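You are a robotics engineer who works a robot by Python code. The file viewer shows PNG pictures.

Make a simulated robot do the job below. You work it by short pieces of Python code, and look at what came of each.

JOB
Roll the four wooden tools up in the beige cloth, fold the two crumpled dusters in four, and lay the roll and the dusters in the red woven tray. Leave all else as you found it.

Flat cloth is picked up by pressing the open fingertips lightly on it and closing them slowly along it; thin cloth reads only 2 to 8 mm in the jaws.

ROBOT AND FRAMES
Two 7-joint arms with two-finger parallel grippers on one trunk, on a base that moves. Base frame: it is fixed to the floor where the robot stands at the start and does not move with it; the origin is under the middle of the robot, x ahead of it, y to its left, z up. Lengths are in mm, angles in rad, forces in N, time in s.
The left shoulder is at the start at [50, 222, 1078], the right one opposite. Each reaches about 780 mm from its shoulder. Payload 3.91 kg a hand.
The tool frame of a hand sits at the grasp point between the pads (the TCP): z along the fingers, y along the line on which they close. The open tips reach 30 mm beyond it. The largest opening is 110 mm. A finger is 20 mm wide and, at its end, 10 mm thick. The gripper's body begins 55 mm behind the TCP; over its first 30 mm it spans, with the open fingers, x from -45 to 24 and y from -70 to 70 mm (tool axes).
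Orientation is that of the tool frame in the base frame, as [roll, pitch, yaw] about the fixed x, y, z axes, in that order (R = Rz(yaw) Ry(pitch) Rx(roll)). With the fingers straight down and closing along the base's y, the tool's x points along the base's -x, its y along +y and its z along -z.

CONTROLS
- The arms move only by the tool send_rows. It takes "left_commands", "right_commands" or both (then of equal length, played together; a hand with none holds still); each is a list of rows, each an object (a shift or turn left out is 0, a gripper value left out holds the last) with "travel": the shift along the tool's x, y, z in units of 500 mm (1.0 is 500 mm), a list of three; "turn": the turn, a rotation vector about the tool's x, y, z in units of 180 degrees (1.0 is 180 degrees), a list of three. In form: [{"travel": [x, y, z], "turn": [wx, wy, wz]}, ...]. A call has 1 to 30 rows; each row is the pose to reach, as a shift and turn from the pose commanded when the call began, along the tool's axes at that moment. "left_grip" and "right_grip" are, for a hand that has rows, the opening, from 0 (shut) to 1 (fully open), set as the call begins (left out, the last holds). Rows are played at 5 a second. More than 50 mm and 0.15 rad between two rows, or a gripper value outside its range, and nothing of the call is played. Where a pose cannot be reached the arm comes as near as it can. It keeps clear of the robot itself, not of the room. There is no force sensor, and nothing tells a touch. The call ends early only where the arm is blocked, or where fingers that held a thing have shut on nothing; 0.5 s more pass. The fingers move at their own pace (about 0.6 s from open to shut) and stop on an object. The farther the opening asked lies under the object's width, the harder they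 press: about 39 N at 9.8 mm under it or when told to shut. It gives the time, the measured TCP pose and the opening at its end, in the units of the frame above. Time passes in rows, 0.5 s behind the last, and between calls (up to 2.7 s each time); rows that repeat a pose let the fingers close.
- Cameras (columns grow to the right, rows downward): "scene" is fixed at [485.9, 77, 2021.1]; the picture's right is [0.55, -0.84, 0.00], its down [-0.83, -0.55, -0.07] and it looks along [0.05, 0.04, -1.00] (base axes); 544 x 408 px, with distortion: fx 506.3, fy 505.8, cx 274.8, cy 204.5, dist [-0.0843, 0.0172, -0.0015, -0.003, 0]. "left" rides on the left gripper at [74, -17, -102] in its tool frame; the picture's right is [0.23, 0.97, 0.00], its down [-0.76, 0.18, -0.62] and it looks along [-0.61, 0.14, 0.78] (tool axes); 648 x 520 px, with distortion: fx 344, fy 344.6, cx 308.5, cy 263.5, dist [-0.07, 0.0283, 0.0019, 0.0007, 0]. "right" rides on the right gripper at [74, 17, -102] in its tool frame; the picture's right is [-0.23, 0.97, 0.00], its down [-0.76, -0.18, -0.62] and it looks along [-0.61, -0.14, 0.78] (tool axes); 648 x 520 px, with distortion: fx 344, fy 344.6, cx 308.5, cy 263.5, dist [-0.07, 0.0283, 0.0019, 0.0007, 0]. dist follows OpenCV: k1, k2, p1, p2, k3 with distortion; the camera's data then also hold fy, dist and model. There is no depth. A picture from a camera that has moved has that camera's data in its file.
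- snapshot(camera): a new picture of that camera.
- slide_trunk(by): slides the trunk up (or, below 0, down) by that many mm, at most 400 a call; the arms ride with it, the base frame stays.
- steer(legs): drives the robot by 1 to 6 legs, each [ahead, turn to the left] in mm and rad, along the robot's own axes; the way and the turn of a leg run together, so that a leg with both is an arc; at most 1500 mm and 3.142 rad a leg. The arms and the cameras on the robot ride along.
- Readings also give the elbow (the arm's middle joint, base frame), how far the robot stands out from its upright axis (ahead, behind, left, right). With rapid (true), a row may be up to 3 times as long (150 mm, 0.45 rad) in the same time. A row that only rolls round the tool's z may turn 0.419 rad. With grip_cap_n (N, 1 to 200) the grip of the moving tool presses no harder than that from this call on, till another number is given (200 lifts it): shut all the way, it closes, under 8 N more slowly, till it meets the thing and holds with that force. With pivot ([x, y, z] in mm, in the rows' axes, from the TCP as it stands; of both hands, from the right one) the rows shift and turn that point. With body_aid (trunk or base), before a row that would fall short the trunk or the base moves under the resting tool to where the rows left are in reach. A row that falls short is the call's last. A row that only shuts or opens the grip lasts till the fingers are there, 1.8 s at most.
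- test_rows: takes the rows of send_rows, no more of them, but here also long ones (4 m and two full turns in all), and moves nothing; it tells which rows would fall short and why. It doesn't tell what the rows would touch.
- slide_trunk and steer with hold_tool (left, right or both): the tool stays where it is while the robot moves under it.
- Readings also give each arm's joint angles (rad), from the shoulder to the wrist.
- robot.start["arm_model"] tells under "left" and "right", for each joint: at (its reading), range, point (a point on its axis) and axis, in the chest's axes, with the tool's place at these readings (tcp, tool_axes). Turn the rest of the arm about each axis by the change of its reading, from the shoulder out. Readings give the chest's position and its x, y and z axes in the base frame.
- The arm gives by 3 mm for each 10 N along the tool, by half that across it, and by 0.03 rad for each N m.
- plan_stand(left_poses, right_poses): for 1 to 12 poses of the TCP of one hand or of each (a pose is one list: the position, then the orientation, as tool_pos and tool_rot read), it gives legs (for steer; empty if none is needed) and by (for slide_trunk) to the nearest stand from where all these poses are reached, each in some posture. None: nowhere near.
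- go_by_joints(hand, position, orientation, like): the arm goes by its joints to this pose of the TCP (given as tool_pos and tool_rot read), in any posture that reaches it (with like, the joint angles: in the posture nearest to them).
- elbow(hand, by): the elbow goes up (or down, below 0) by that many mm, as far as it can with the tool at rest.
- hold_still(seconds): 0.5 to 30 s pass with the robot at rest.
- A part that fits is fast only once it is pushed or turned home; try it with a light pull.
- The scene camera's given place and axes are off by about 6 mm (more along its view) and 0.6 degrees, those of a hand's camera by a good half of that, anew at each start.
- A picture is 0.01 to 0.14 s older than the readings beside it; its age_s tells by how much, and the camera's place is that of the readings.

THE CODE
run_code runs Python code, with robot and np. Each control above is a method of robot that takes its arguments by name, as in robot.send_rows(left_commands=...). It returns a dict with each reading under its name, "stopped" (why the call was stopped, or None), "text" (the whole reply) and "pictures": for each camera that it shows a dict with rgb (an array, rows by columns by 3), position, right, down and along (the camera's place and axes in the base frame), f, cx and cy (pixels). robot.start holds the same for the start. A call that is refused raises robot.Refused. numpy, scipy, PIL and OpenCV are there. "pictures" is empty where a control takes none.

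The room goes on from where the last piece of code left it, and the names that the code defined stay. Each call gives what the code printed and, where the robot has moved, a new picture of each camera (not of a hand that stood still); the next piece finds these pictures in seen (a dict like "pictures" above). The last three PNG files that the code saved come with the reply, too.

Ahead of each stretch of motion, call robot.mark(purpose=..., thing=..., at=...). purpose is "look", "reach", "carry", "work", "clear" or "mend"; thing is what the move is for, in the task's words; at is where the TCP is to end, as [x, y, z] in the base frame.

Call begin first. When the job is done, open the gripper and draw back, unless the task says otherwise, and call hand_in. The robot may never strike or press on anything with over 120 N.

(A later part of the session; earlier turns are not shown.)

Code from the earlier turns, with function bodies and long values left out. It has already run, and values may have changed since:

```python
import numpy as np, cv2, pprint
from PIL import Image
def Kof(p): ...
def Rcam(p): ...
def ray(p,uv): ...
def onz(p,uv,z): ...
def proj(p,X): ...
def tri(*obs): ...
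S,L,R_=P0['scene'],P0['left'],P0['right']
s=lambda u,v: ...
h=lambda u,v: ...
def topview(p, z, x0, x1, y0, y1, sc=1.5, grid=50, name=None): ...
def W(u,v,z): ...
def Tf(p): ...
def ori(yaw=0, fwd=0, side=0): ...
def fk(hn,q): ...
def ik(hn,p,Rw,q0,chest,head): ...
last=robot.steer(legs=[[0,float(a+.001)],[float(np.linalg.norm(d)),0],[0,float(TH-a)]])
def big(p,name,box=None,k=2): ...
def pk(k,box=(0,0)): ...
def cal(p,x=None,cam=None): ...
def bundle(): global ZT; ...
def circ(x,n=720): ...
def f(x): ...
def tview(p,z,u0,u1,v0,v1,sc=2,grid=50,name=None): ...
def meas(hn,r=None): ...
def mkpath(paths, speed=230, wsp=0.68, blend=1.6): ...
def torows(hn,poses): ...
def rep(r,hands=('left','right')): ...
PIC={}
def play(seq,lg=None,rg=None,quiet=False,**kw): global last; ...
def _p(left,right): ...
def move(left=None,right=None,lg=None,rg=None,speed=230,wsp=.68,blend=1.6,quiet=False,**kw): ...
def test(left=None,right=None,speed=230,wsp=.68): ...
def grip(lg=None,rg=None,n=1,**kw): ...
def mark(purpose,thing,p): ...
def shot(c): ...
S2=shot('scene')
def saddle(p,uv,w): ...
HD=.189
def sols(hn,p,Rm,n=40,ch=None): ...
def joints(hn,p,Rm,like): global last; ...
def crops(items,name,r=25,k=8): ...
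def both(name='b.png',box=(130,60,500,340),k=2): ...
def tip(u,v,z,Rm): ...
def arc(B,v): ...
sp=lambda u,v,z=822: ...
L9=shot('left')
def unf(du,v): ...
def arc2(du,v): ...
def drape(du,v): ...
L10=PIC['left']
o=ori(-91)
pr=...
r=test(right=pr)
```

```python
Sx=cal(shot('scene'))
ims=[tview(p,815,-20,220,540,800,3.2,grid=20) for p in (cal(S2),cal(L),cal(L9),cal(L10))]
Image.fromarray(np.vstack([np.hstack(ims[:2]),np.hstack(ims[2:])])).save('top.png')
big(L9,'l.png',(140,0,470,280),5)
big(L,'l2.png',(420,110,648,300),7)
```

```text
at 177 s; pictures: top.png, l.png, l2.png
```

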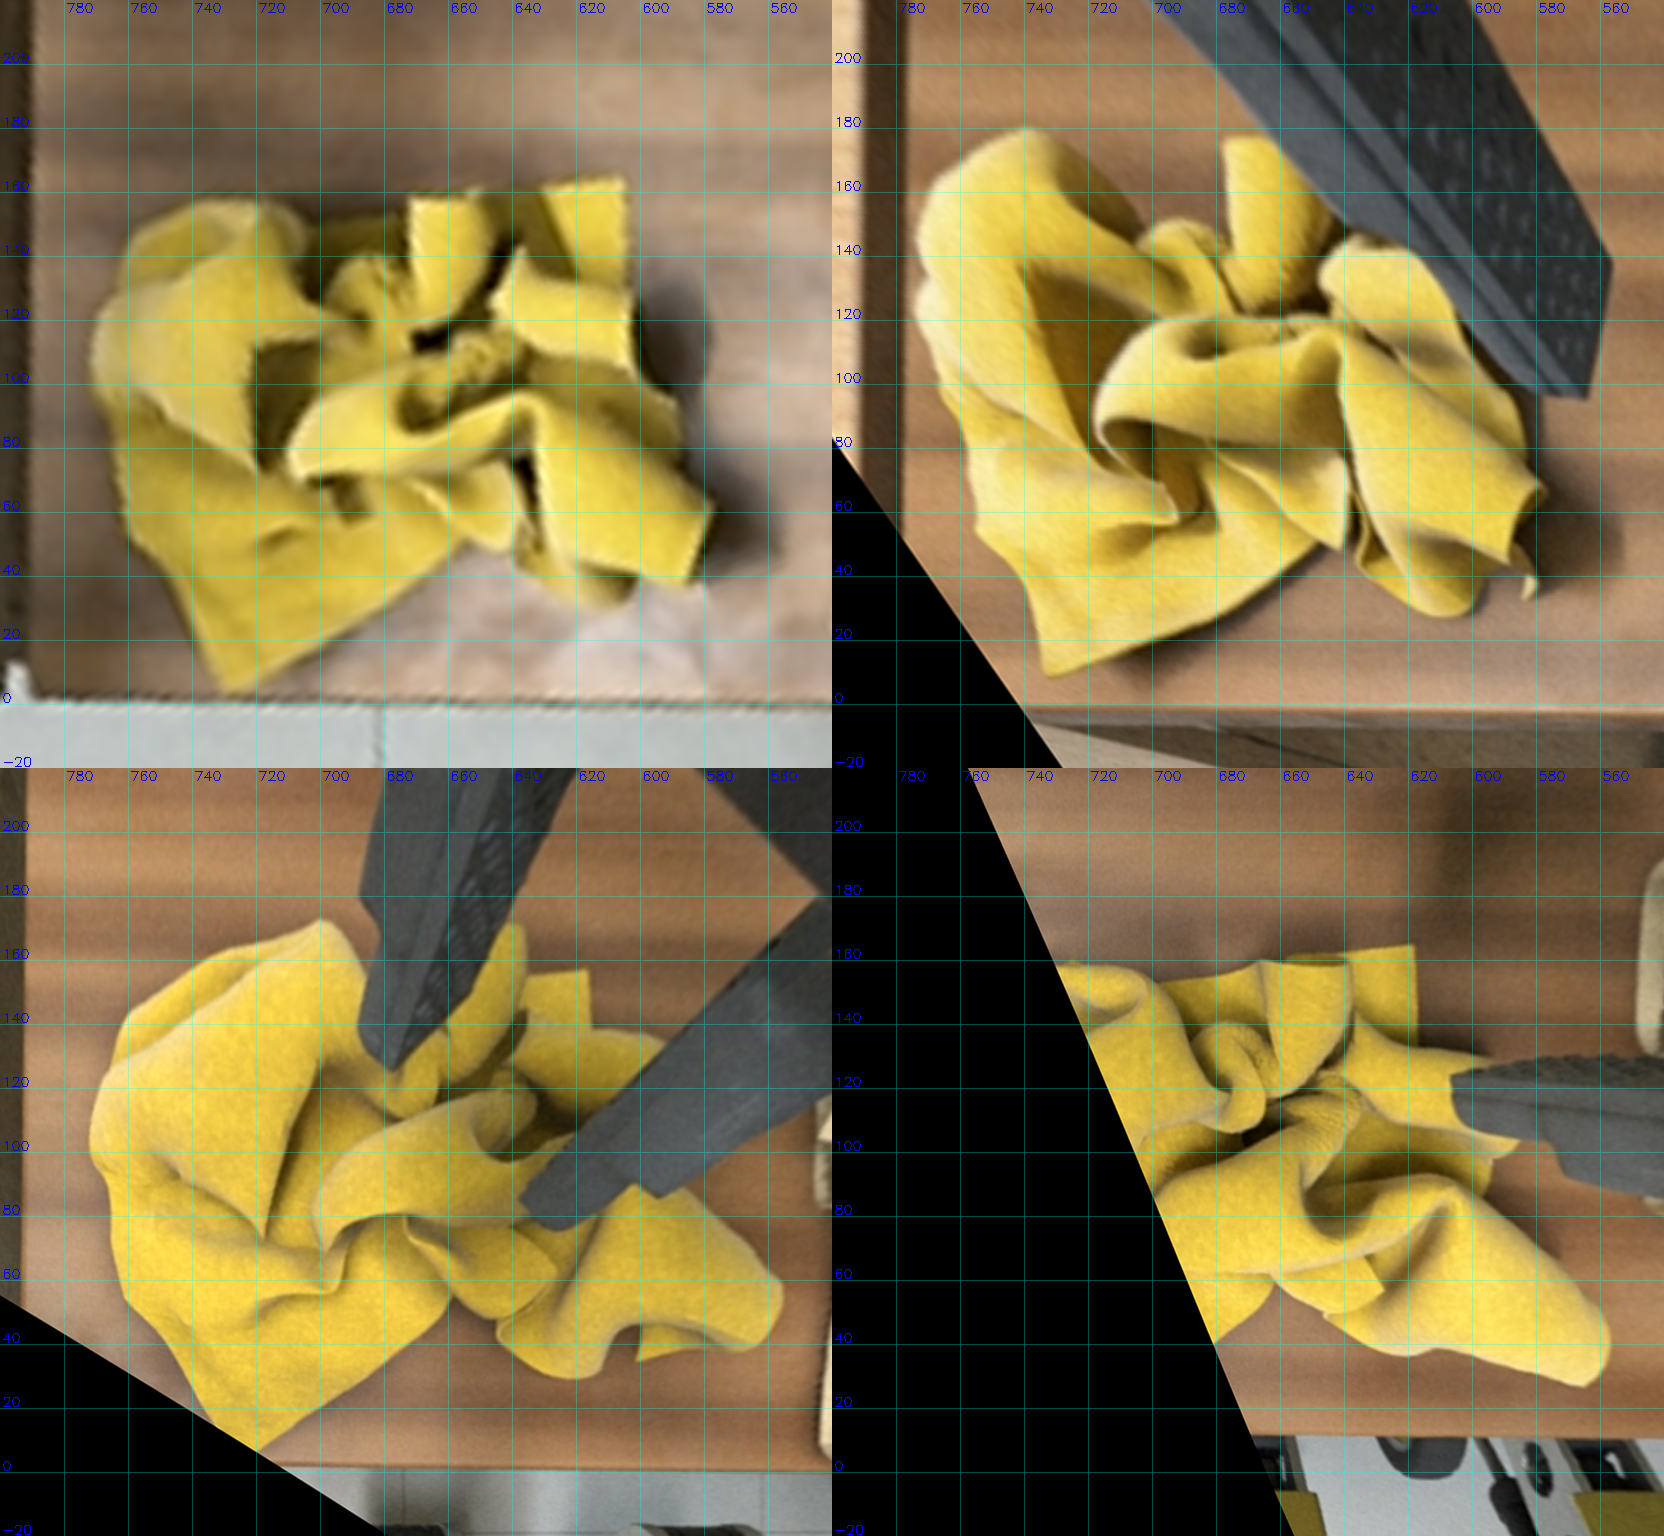

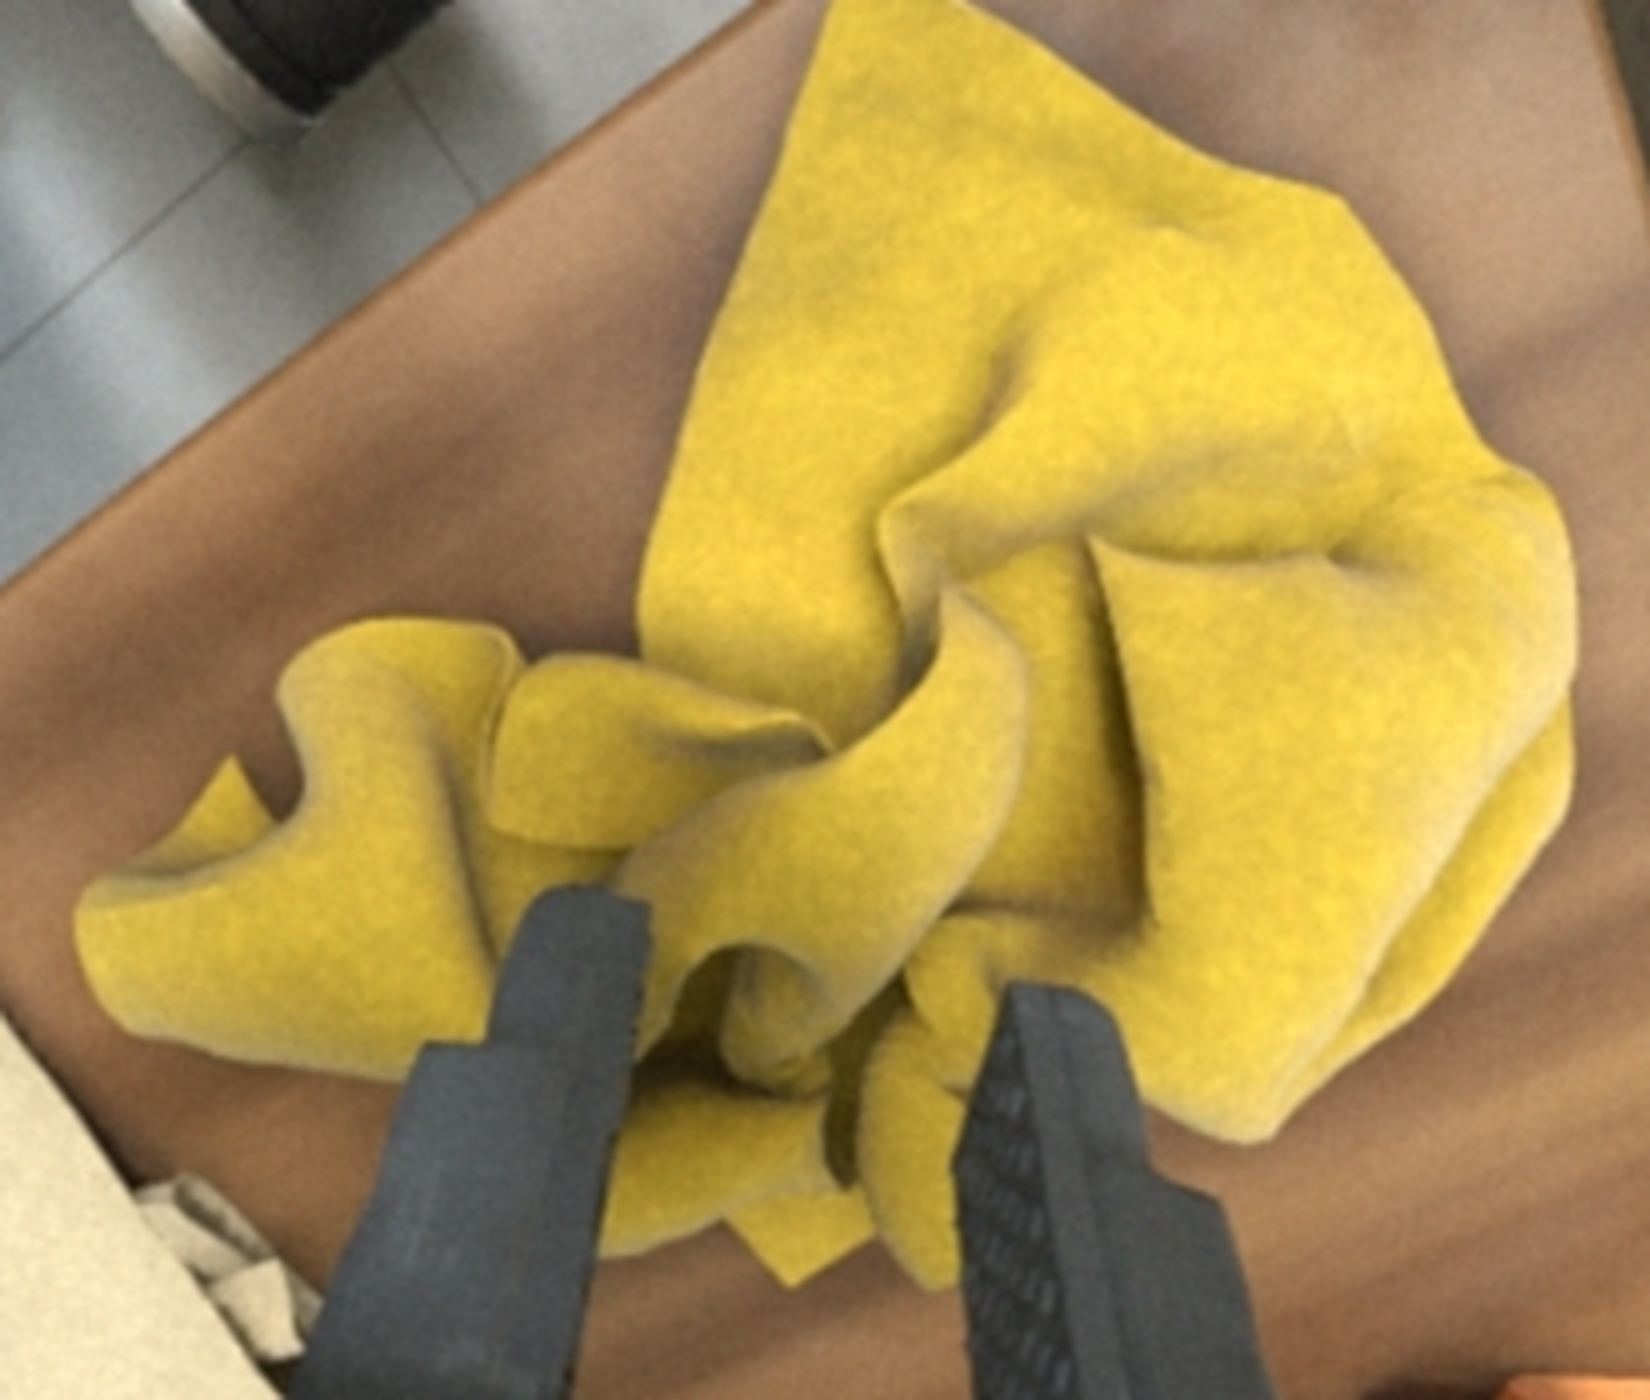

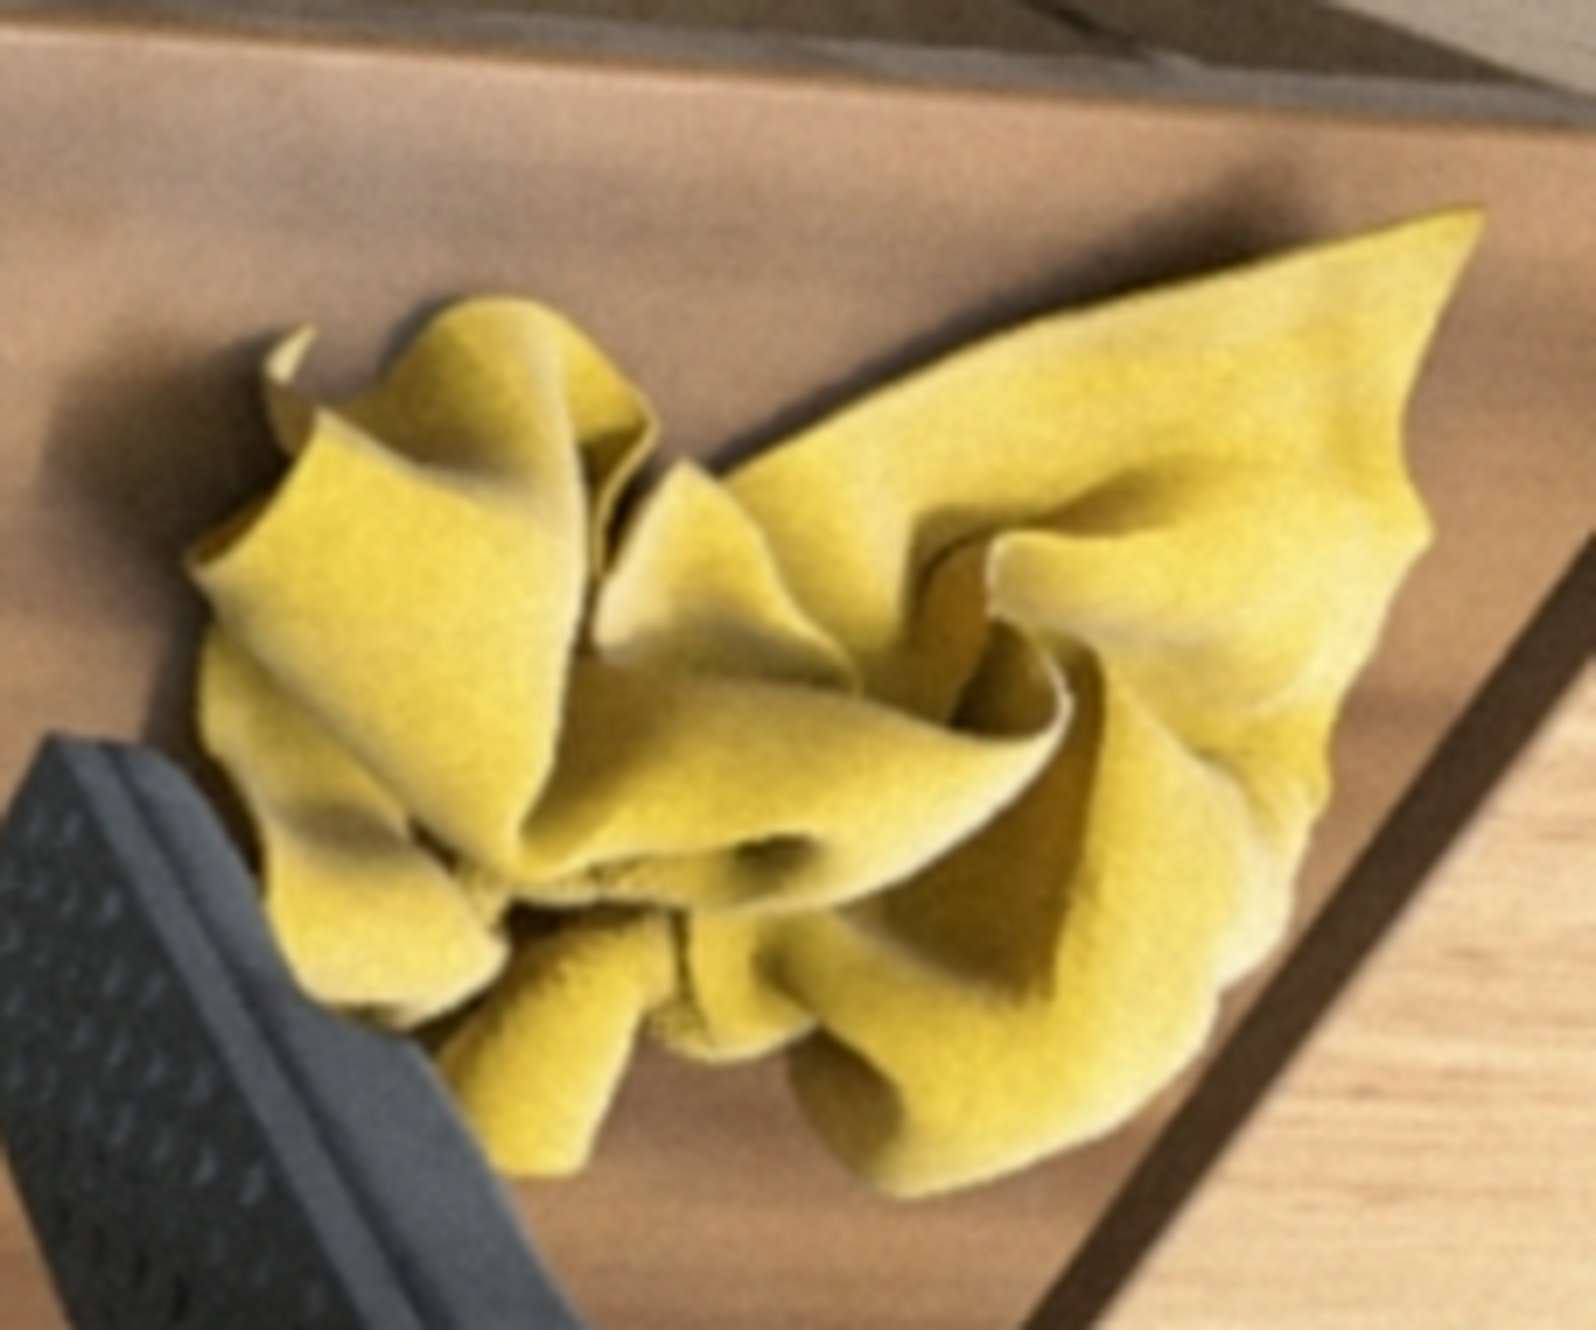

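```python
o=ori(-91)
mark("clear","the roll",tip(290,402,870,o)[0])
_=grip(rg=70,quiet=True)
A=np.array([8.,738.]);e=np.array([.45,-.89]);n=np.array([.89,.45]);c=A+18*e+17*n;print(c)
ol=ori(-63)
pl=[(W(110,690,935),ori(-72)),tip(c[0]+5,c[1],880,ol),tip(c[0],c[1],850,ol)]
pr=[tip(290,402,875,o),(W(200,370,945),ori(-90,0,10)),(W(150,350,960),ori(-90,0,25))]
r=test(left=pl,right=pr)
if 'every row is in reach' in r['text']:
    mark("reach","the yellow duster's corner",pl[-1][0])
    _=move(left=pl,right=pr,lg=26)
    a=tview(cal(shot('left')),803,-20,120,640,800,5,grid=20,name='top.png')
    b=tview(cal(shot('scene')),815,200,420,250,570,4,grid=20,name='s.png')
```

```text
[ 31.2 729.6]
8 rows: every row is in reach
t 179.4 stopped None chest z 1077.2
  left [ 31.9 730.4 879.9] err [ 0.7  0.8 -0.1] rot err 0.3 open 26.0 q [1.611, 1.297, -1.648, 2.447, 1.55, -1.534, 0.045] elbow [-103.8  985.3 1080. ]
  right [149.1 350.3 960. ] err [-0.9  0.3  0. ] rot err 0.2 open 69.6 q [1.796, 0.93, -1.658, 1.969, -1.182, 1.234, -0.567] elbow [ -15.    33.4 1119. ]
at 179 s; pictures: scene, right, left, top.png, s.png
```

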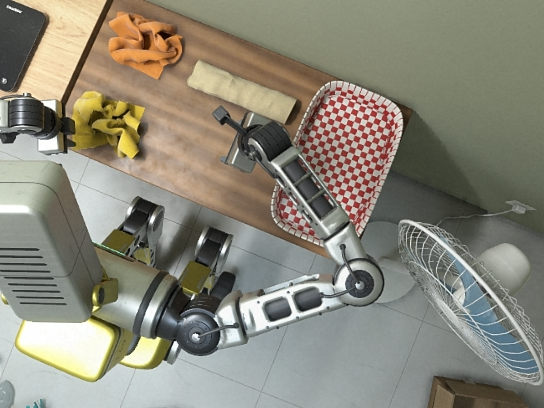

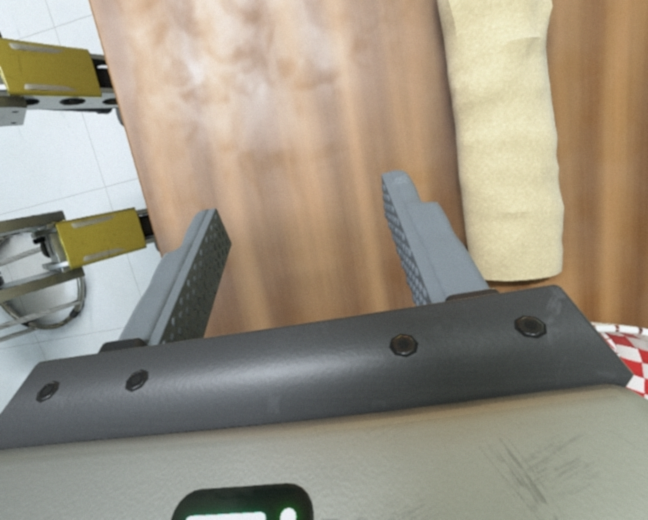

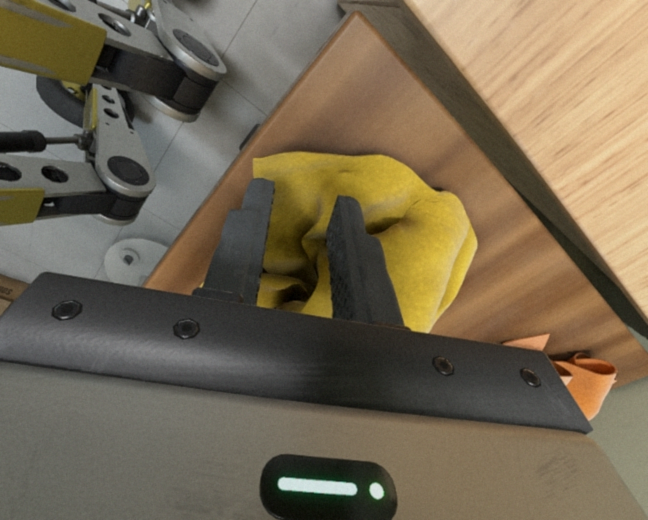

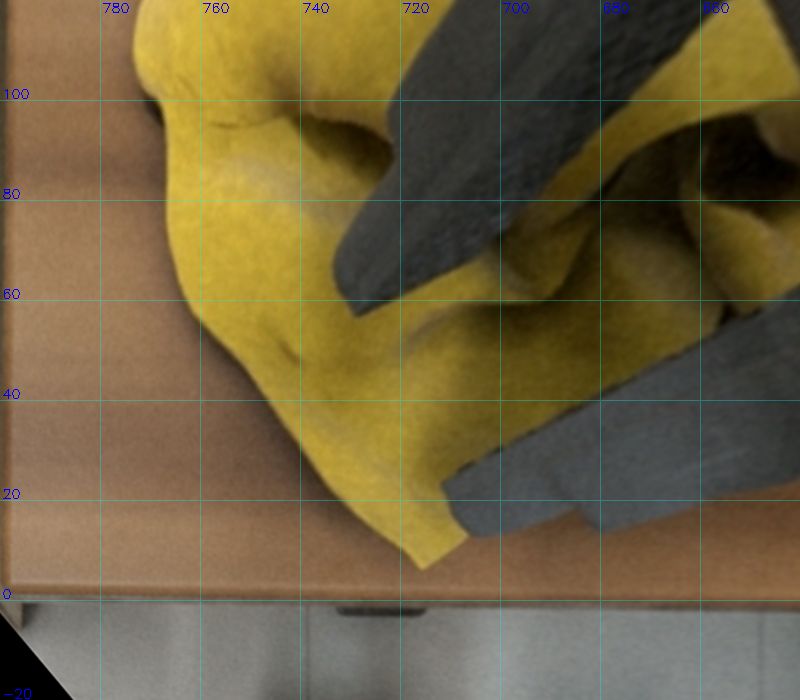

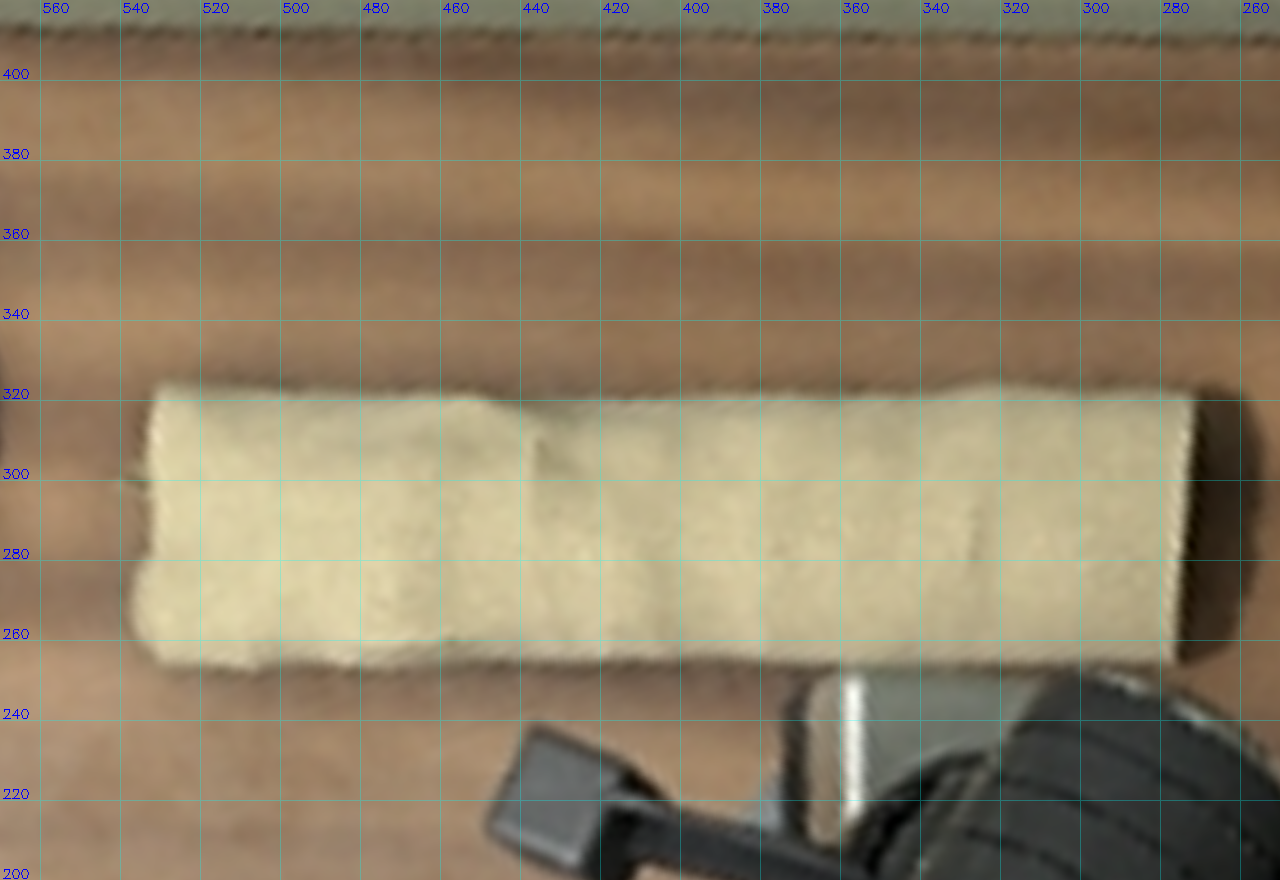

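```python
Ln=cal(PIC['left'])
def tp(p,u,v,z): return (p,tuple(proj(p,W(u,v,z))[0]))
def T3(*obs):
    X,r=tri(*obs);print(Tf(X),r);return Tf(X)
At=T3(tp(Ln,6,715.5,803),tp(cal(S2),3.5,729,815),tp(cal(L),9,732,815))
ims=[tview(p,z,-20,100,640,780,3.5,grid=20) for z in (812,824) for p in (cal(S2),cal(L),cal(L9),Ln)]
Image.fromarray(np.vstack([np.hstack(ims[:4]),np.hstack(ims[4:])])).save('top.png')
```

```text
[  4.4 724.1 824.1] [1.0, 1.3, 2.1]
at 179 s; pictures: top.png
```

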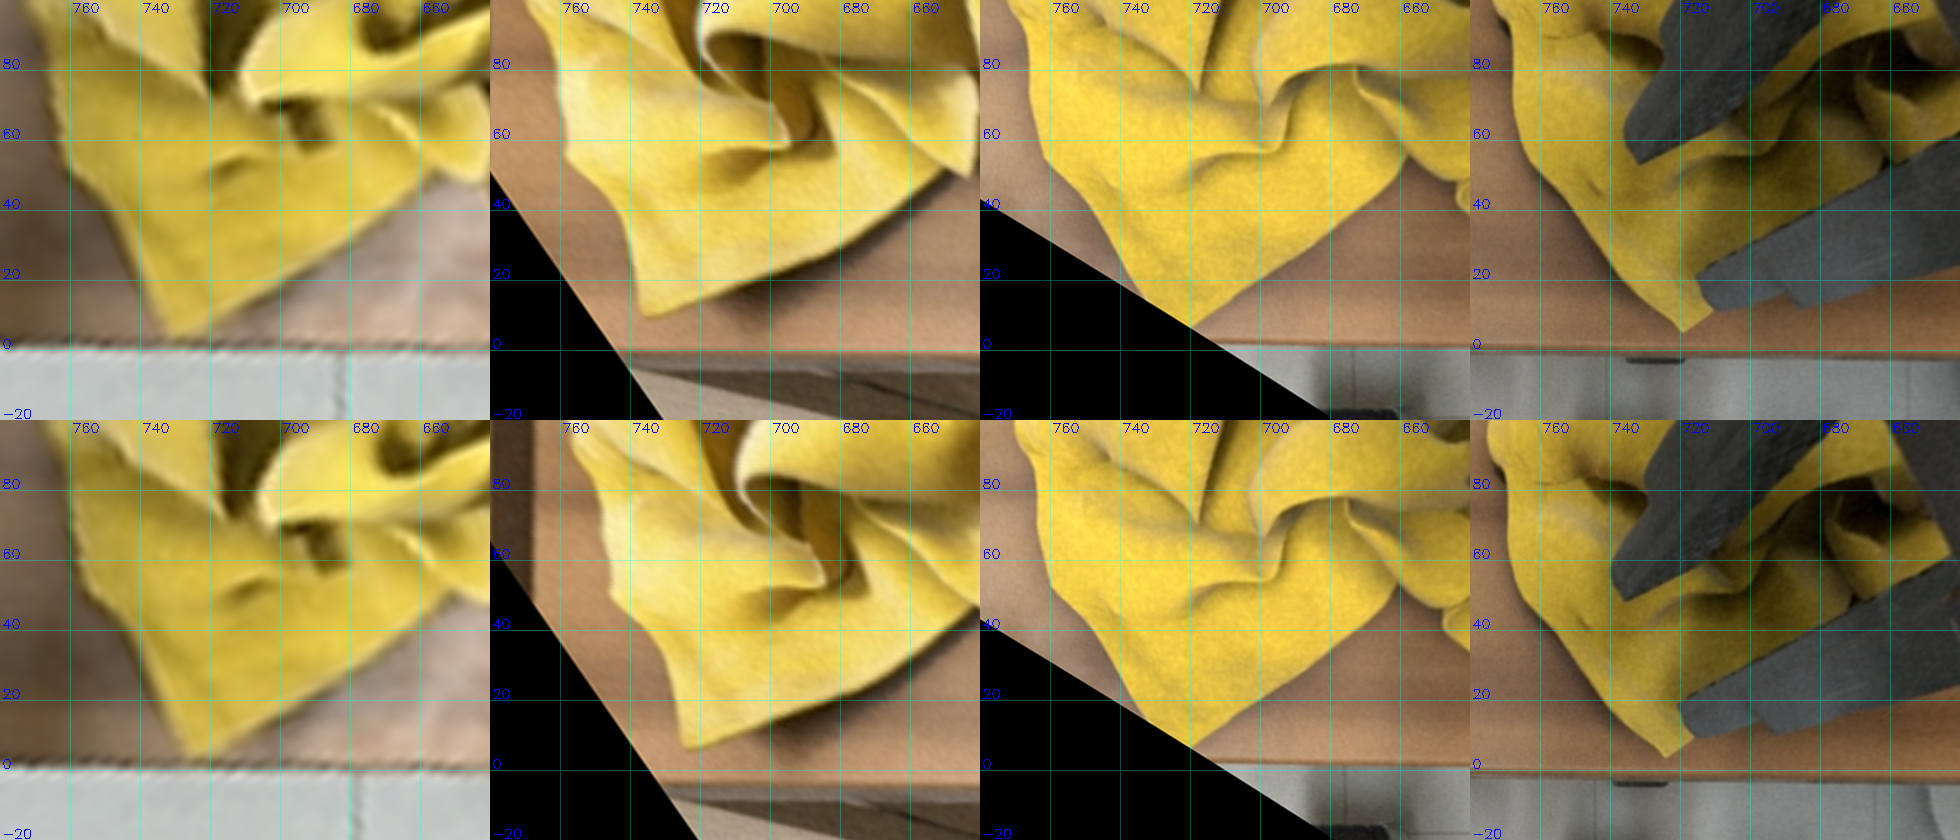

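```python
ol=ori(-59)
pl=[tip(22,715,836,ol),tip(22,715,815,ol),tip(22,715,801.2,ol)]
r=test(left=pl)
if 'every row is in reach' in r['text']:
    mark("reach","the yellow duster's corner",pl[-1][0])
    _=move(left=pl,speed=[100,90,40])
    big(shot('left'),'l.png',(170,90,450,320),4)
```

```text
3 rows: every row is in reach
t 181.0 stopped None chest z 1078.1
  left [ 22.3 715.  831.9] err [0.3 0.  0.7] rot err 0.1 open 26.0 q [1.51, 1.234, -1.768, 2.461, 1.36, -1.424, 0.215] elbow [ -86.7  979.  1067. ]
at 181 s; pictures: scene, left, l.png
```

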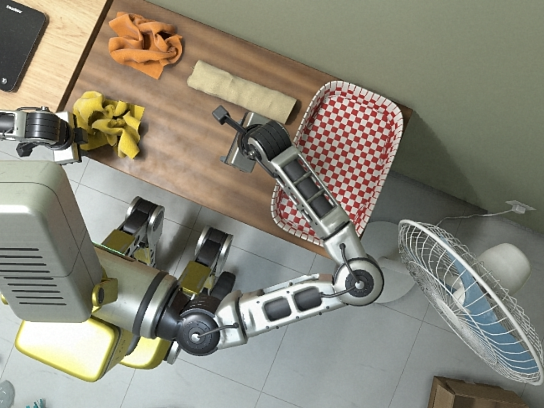

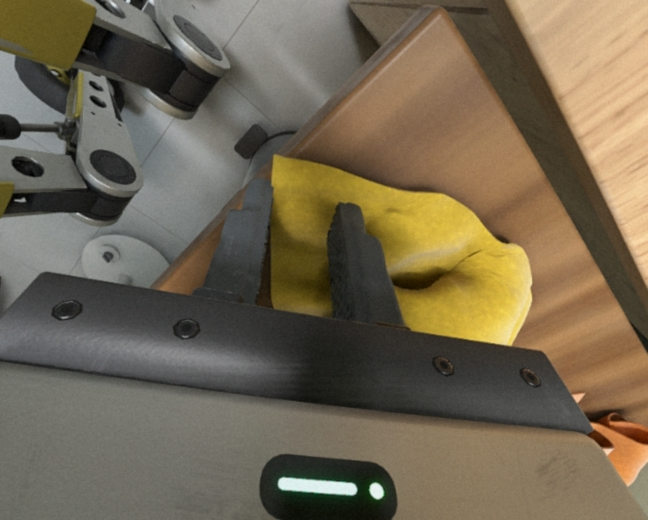

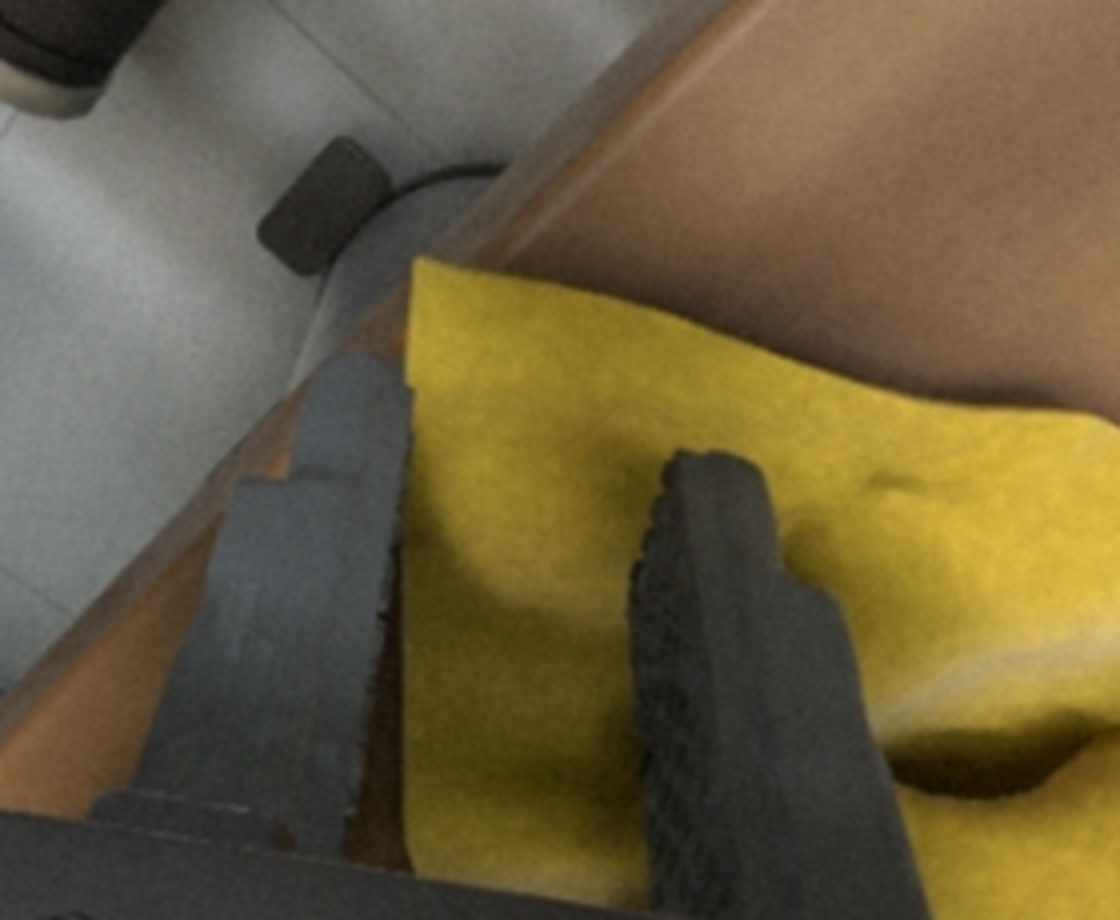

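```python
_=grip(lg=0,grip_cap_n=7)
big(shot('left'),'l.png',(170,90,450,320),4)
ch=np.array(last['chest position']);q=np.array(last['left_joint angles'])
for p,o in [((110,640,950),ori(-70,15)),((120,600,1100),ori(-80,30)),((120,600,1200),ori(-90,40)),((120,600,1250),ori(-90,50)),((130,600,1250),ori(-90,30,-35))]:
    P,Rm=tip(*p,o);q2,e,el=ik('left',P,Rm,q,ch,HD);print(p,round(e,1),q2.round(2).tolist(),Tf(el),Tf(P-190*Rm[:,2]))
```

```text
t 186.1 stopped None chest z 1078.0
  left [ 23.4 715.1 832. ] err [1.4 0.1 0.8] rot err 0.2 open 0.0 q [1.51, 1.232, -1.766, 2.457, 1.36, -1.428, 0.211] elbow [ -86.7  979.  1067. ]
(110, 640, 950) 0.0 [1.84, 0.88, -1.52, 2.29, 1.61, -1.61, 0.19] [  -6.5  921.  1133.6] [  53.1  640.  1162.5]
(120, 600, 1100) 0.0 [2.15, 0.69, -1.35, 2.13, 1.75, -1.76, 0.07] [  -3.9  878.3 1214.9] [  10.   600.  1290.5]
(120, 600, 1200) 0.0 [2.33, 0.63, -1.28, 1.96, 1.75, -1.85, -0.21] [ -25.9  865.4 1255.1] [ -21.4  600.  1368.5]
(120, 600, 1250) 0.0 [2.42, 0.62, -1.27, 1.94, 1.66, -1.85, -0.25] [ -42.3  862.9 1272.3] [ -48.5  600.  1391.4]
(130, 600, 1250) 0.0 [2.11, 0.83, -1.04, 1.73, 2.03, -1.59, -0.54] [ -26.7  913.1 1196.4] [  39.9  726.2 1406.1]
at 186 s; pictures: scene, left, l.png
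```

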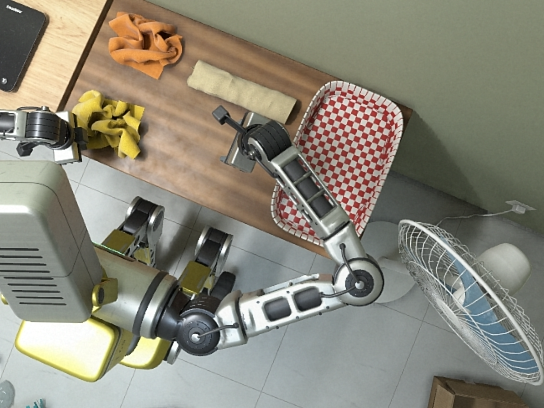

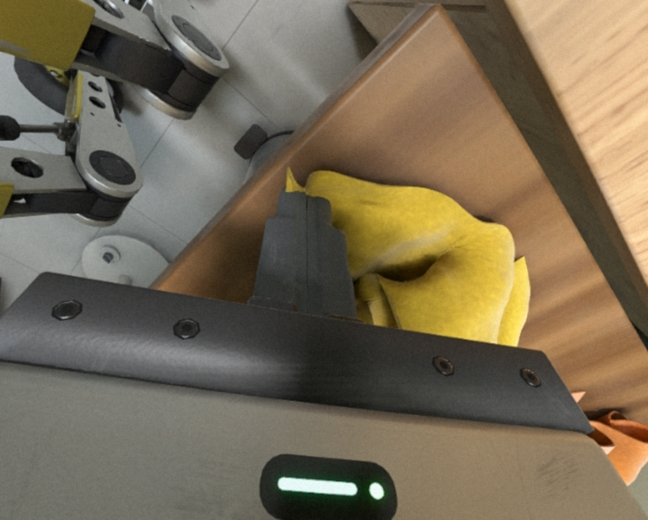

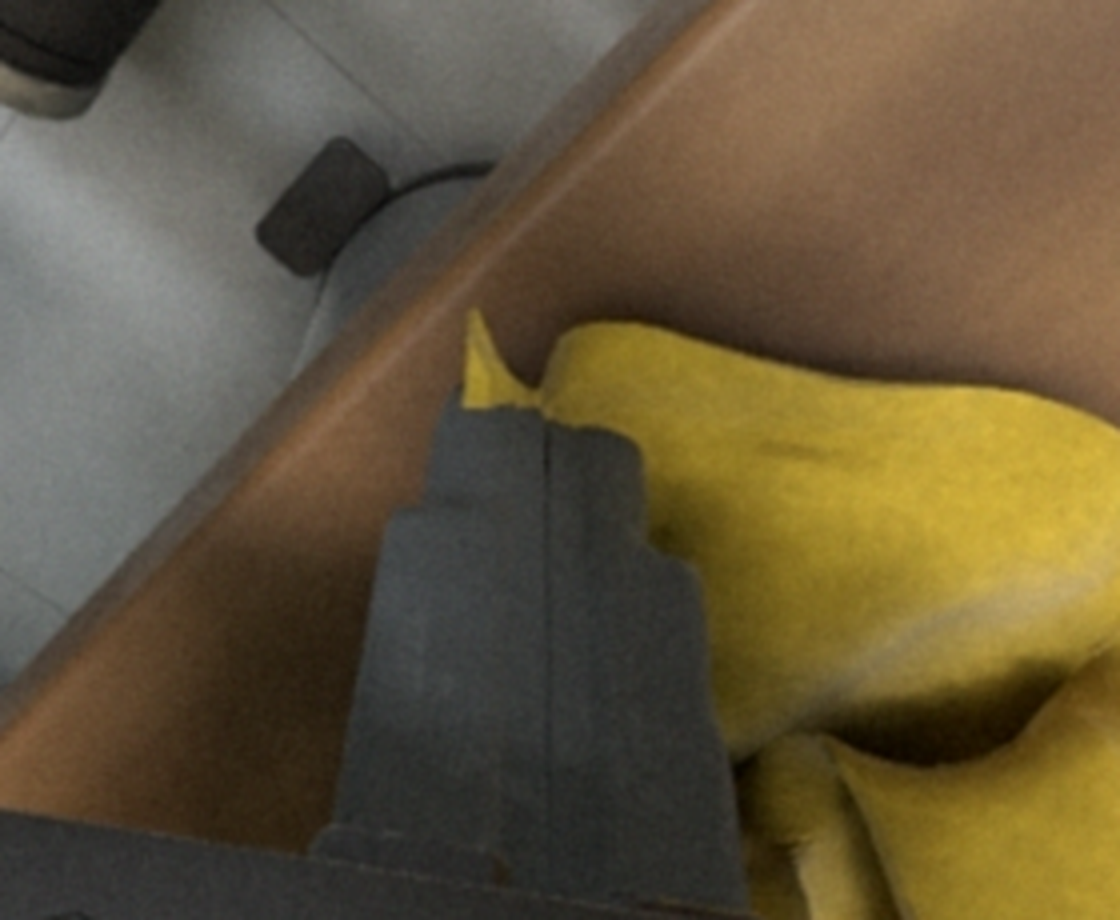

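```python
ol=ori(-62,3)
mark("work","the yellow duster (lift it by its corner)",tip(35,705,850,ol)[0])
_=move(left=[tip(26,713,820,ori(-59)),tip(35,705,850,ol)],speed=[60,100],grip_cap_n=25)
big(shot('left'),'l.png',(170,90,450,320),4)
```

```text
t 187.5 stopped None chest z 1078.0
  left [ 34.4 705.  880.5] err [ 0.9 -0.   0.5] rot err 0.3 open 0.0 q [1.616, 1.203, -1.655, 2.478, 1.497, -1.517, 0.194] elbow [ -77.2  975.1 1082. ]
at 188 s; pictures: scene, left, l.png
```

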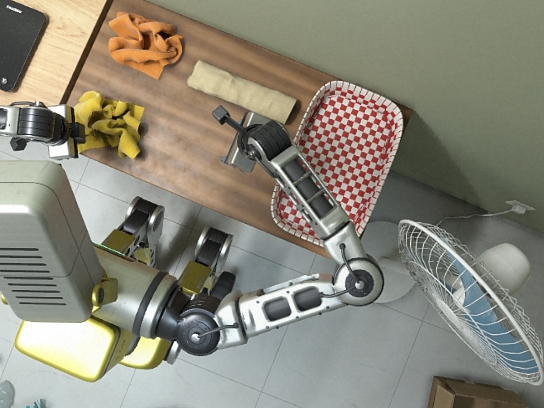

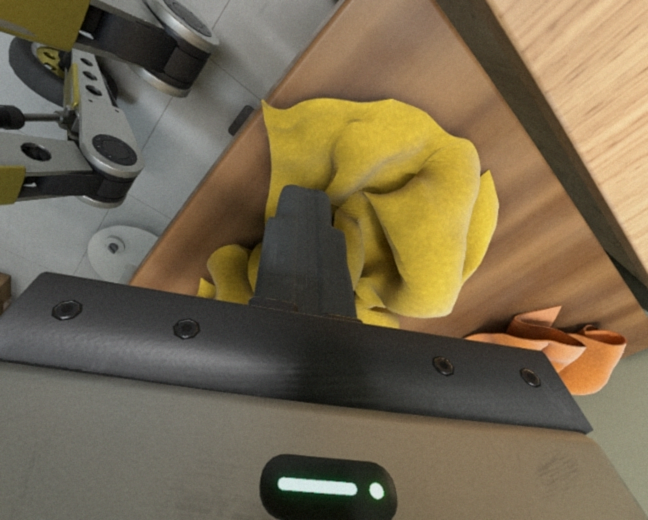

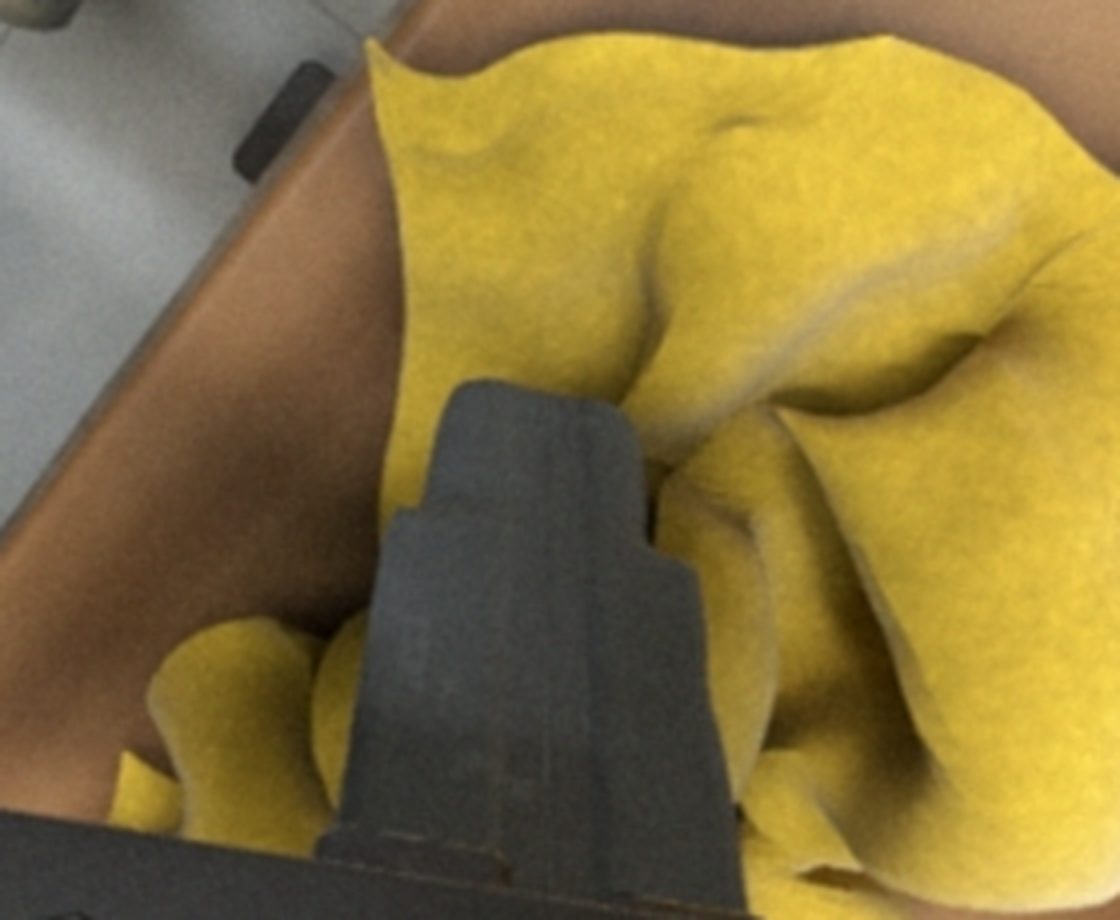

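```python
ims=[tview(cal(PIC['left']),z,-20,100,640,780,5,grid=20) for z in (803,818)]
Image.fromarray(np.hstack(ims)).save('top.png');print(Tf(cal(PIC['left'])['position']))
```

```text
[-20.  762.4 981. ]
at 188 s; pictures: top.png
```

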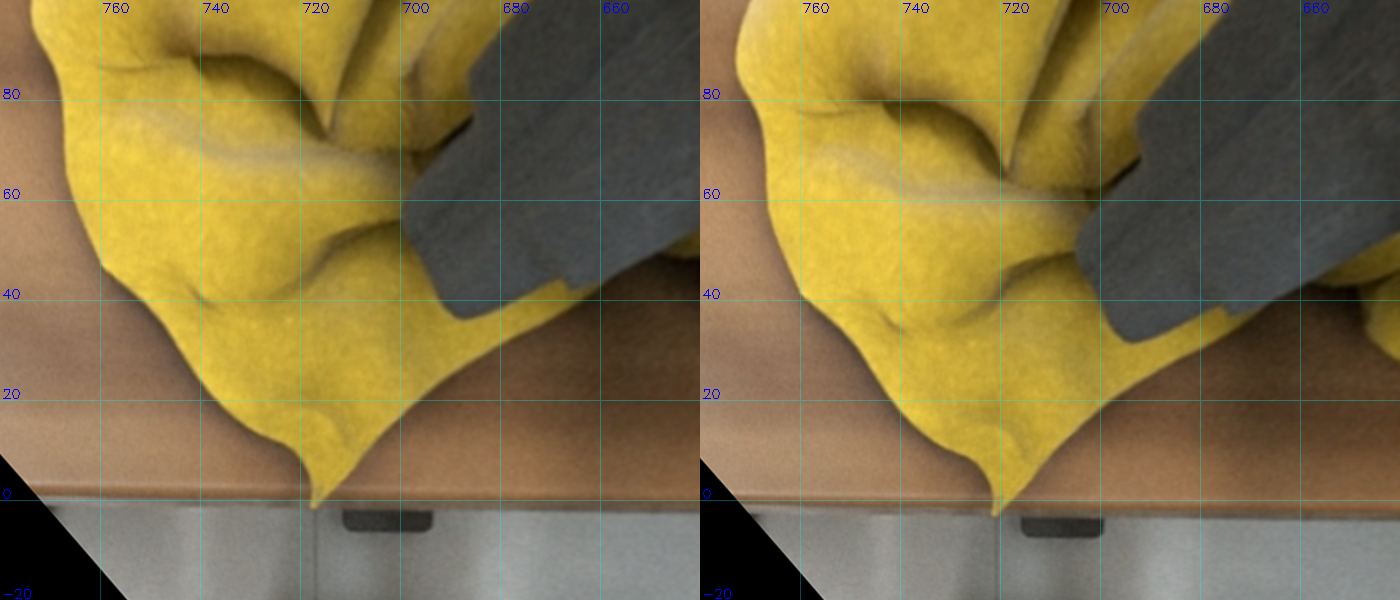

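```python
ol=ori(-56)
mark("mend","the yellow duster's corner (pinch again)",tip(30,718,800.3,ol)[0])
_=move(left=[tip(30,718,845,ol),tip(30,718,815,ol),tip(30,718,800.4,ol)],lg=29,speed=[30,90,40])
big(shot('left'),'l0.png',(170,90,450,320),3)
_=grip(lg=0,grip_cap_n=7)
big(shot('left'),'l.png',(170,90,450,320),3)
```

```text
t 189.5 stopped None chest z 1077.8
  left [ 31.  718.5 831.9] err [1.  0.5 1.5] rot err 0.4 open 29.0 q [1.525, 1.23, -1.775, 2.426, 1.377, -1.421, 0.229] elbow [ -85.7  978.8 1068. ]
t 191.3 stopped None chest z 1077.7
  left [ 31.2 718.1 832. ] err [1.2 0.1 1.6] rot err 0.4 open 8.6 q [1.525, 1.229, -1.773, 2.429, 1.372, -1.422, 0.234] elbow [ -85.9  977.8 1068. ]
at 191 s; pictures: scene, left, l0.png, l.png
```

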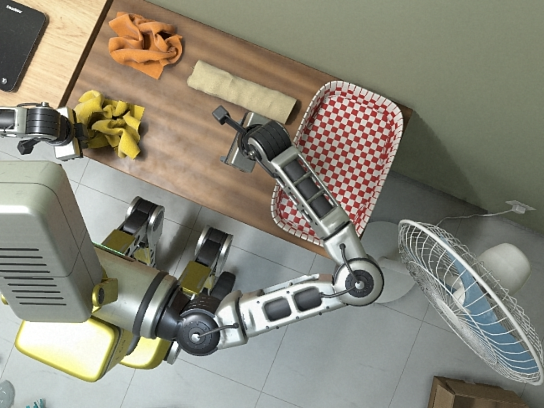

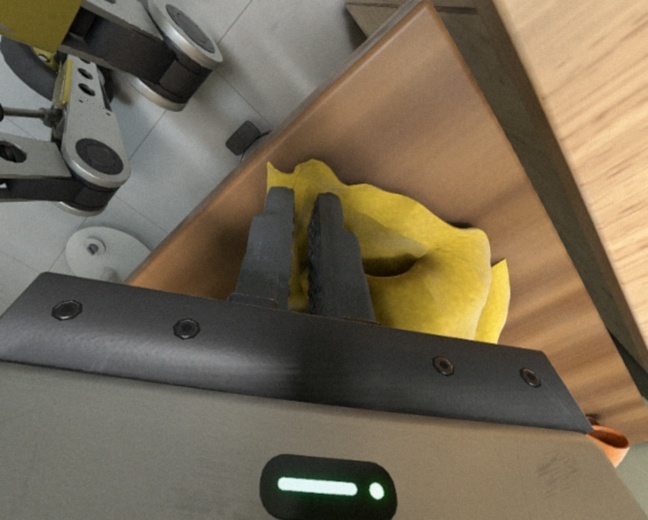

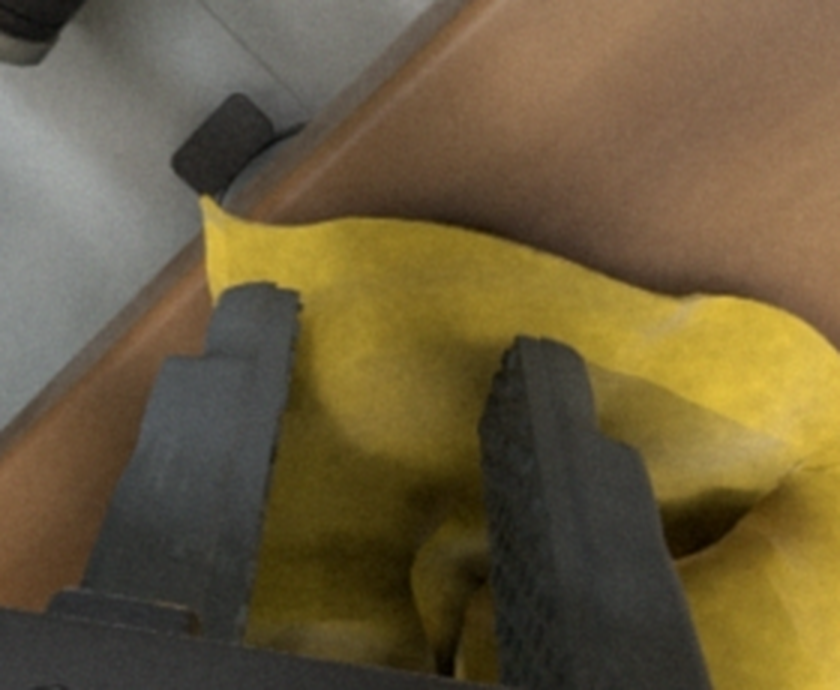

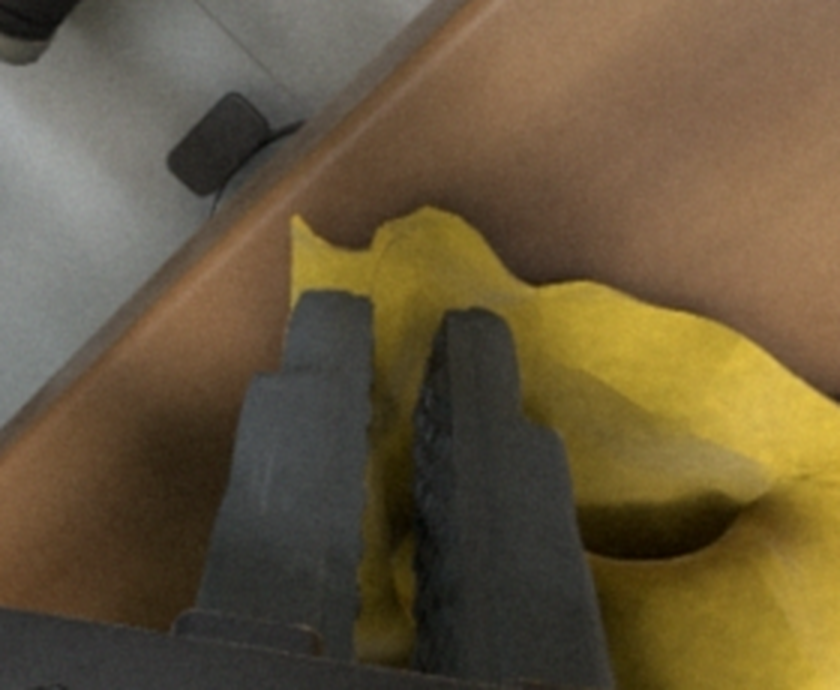

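```python
_=grip(lg=0,grip_cap_n=25)
pl=[tip(45,708,850,ori(-58,2)),tip(100,660,1000,ori(-72,18,-8)),tip(130,610,1190,ori(-90,35,-25))]
pr=[(W(145,350,970),ori(-90,0,32)),(W(135,360,1000),ori(-90,0,52)),(W(120,380,1030),ori(-90,0,78))]
r=test(left=pl,right=pr)
if 'every row is in reach' in r['text'] and last['left_opening']>1:
    mark("work","the yellow duster (lift it by its corner)",pl[-1][0])
    _=move(left=pl,right=pr,speed=[100,200,200])
    big(shot('scene'),'s.png',(0,40,260,230),6);big(shot('right'),'r.png',(60,0,600,350),3)
```

```text
t 192.3 stopped None chest z 1077.6
  left [ 31.1 717.9 832. ] err [ 1.1 -0.1  1.6] rot err 0.4 open 2.5 q [1.525, 1.227, -1.773, 2.428, 1.375, -1.424, 0.234] elbow [ -84.9  977.6 1068. ]
11 rows: every row is in reach
t 195.6 stopped None chest z 1077.7
  left [ 115.1  623.  1212.9] err [0.7 0.3 0.6] rot err 0.3 open 2.4 q [2.115, 0.925, -1.14, 1.988, 1.895, -1.539, -0.461] elbow [ -42.   930.7 1185. ]
  right [ 120.2  379.7 1030.3] err [ 0.2 -0.3  0.3] rot err 0.3 open 69.6 q [1.368, 1.21, -1.365, 2.082, -0.421, 0.747, -1.262] elbow [ -82.7  -11.6 1057. ]
at 196 s; pictures: scene, right, left, s.png, r.png
```

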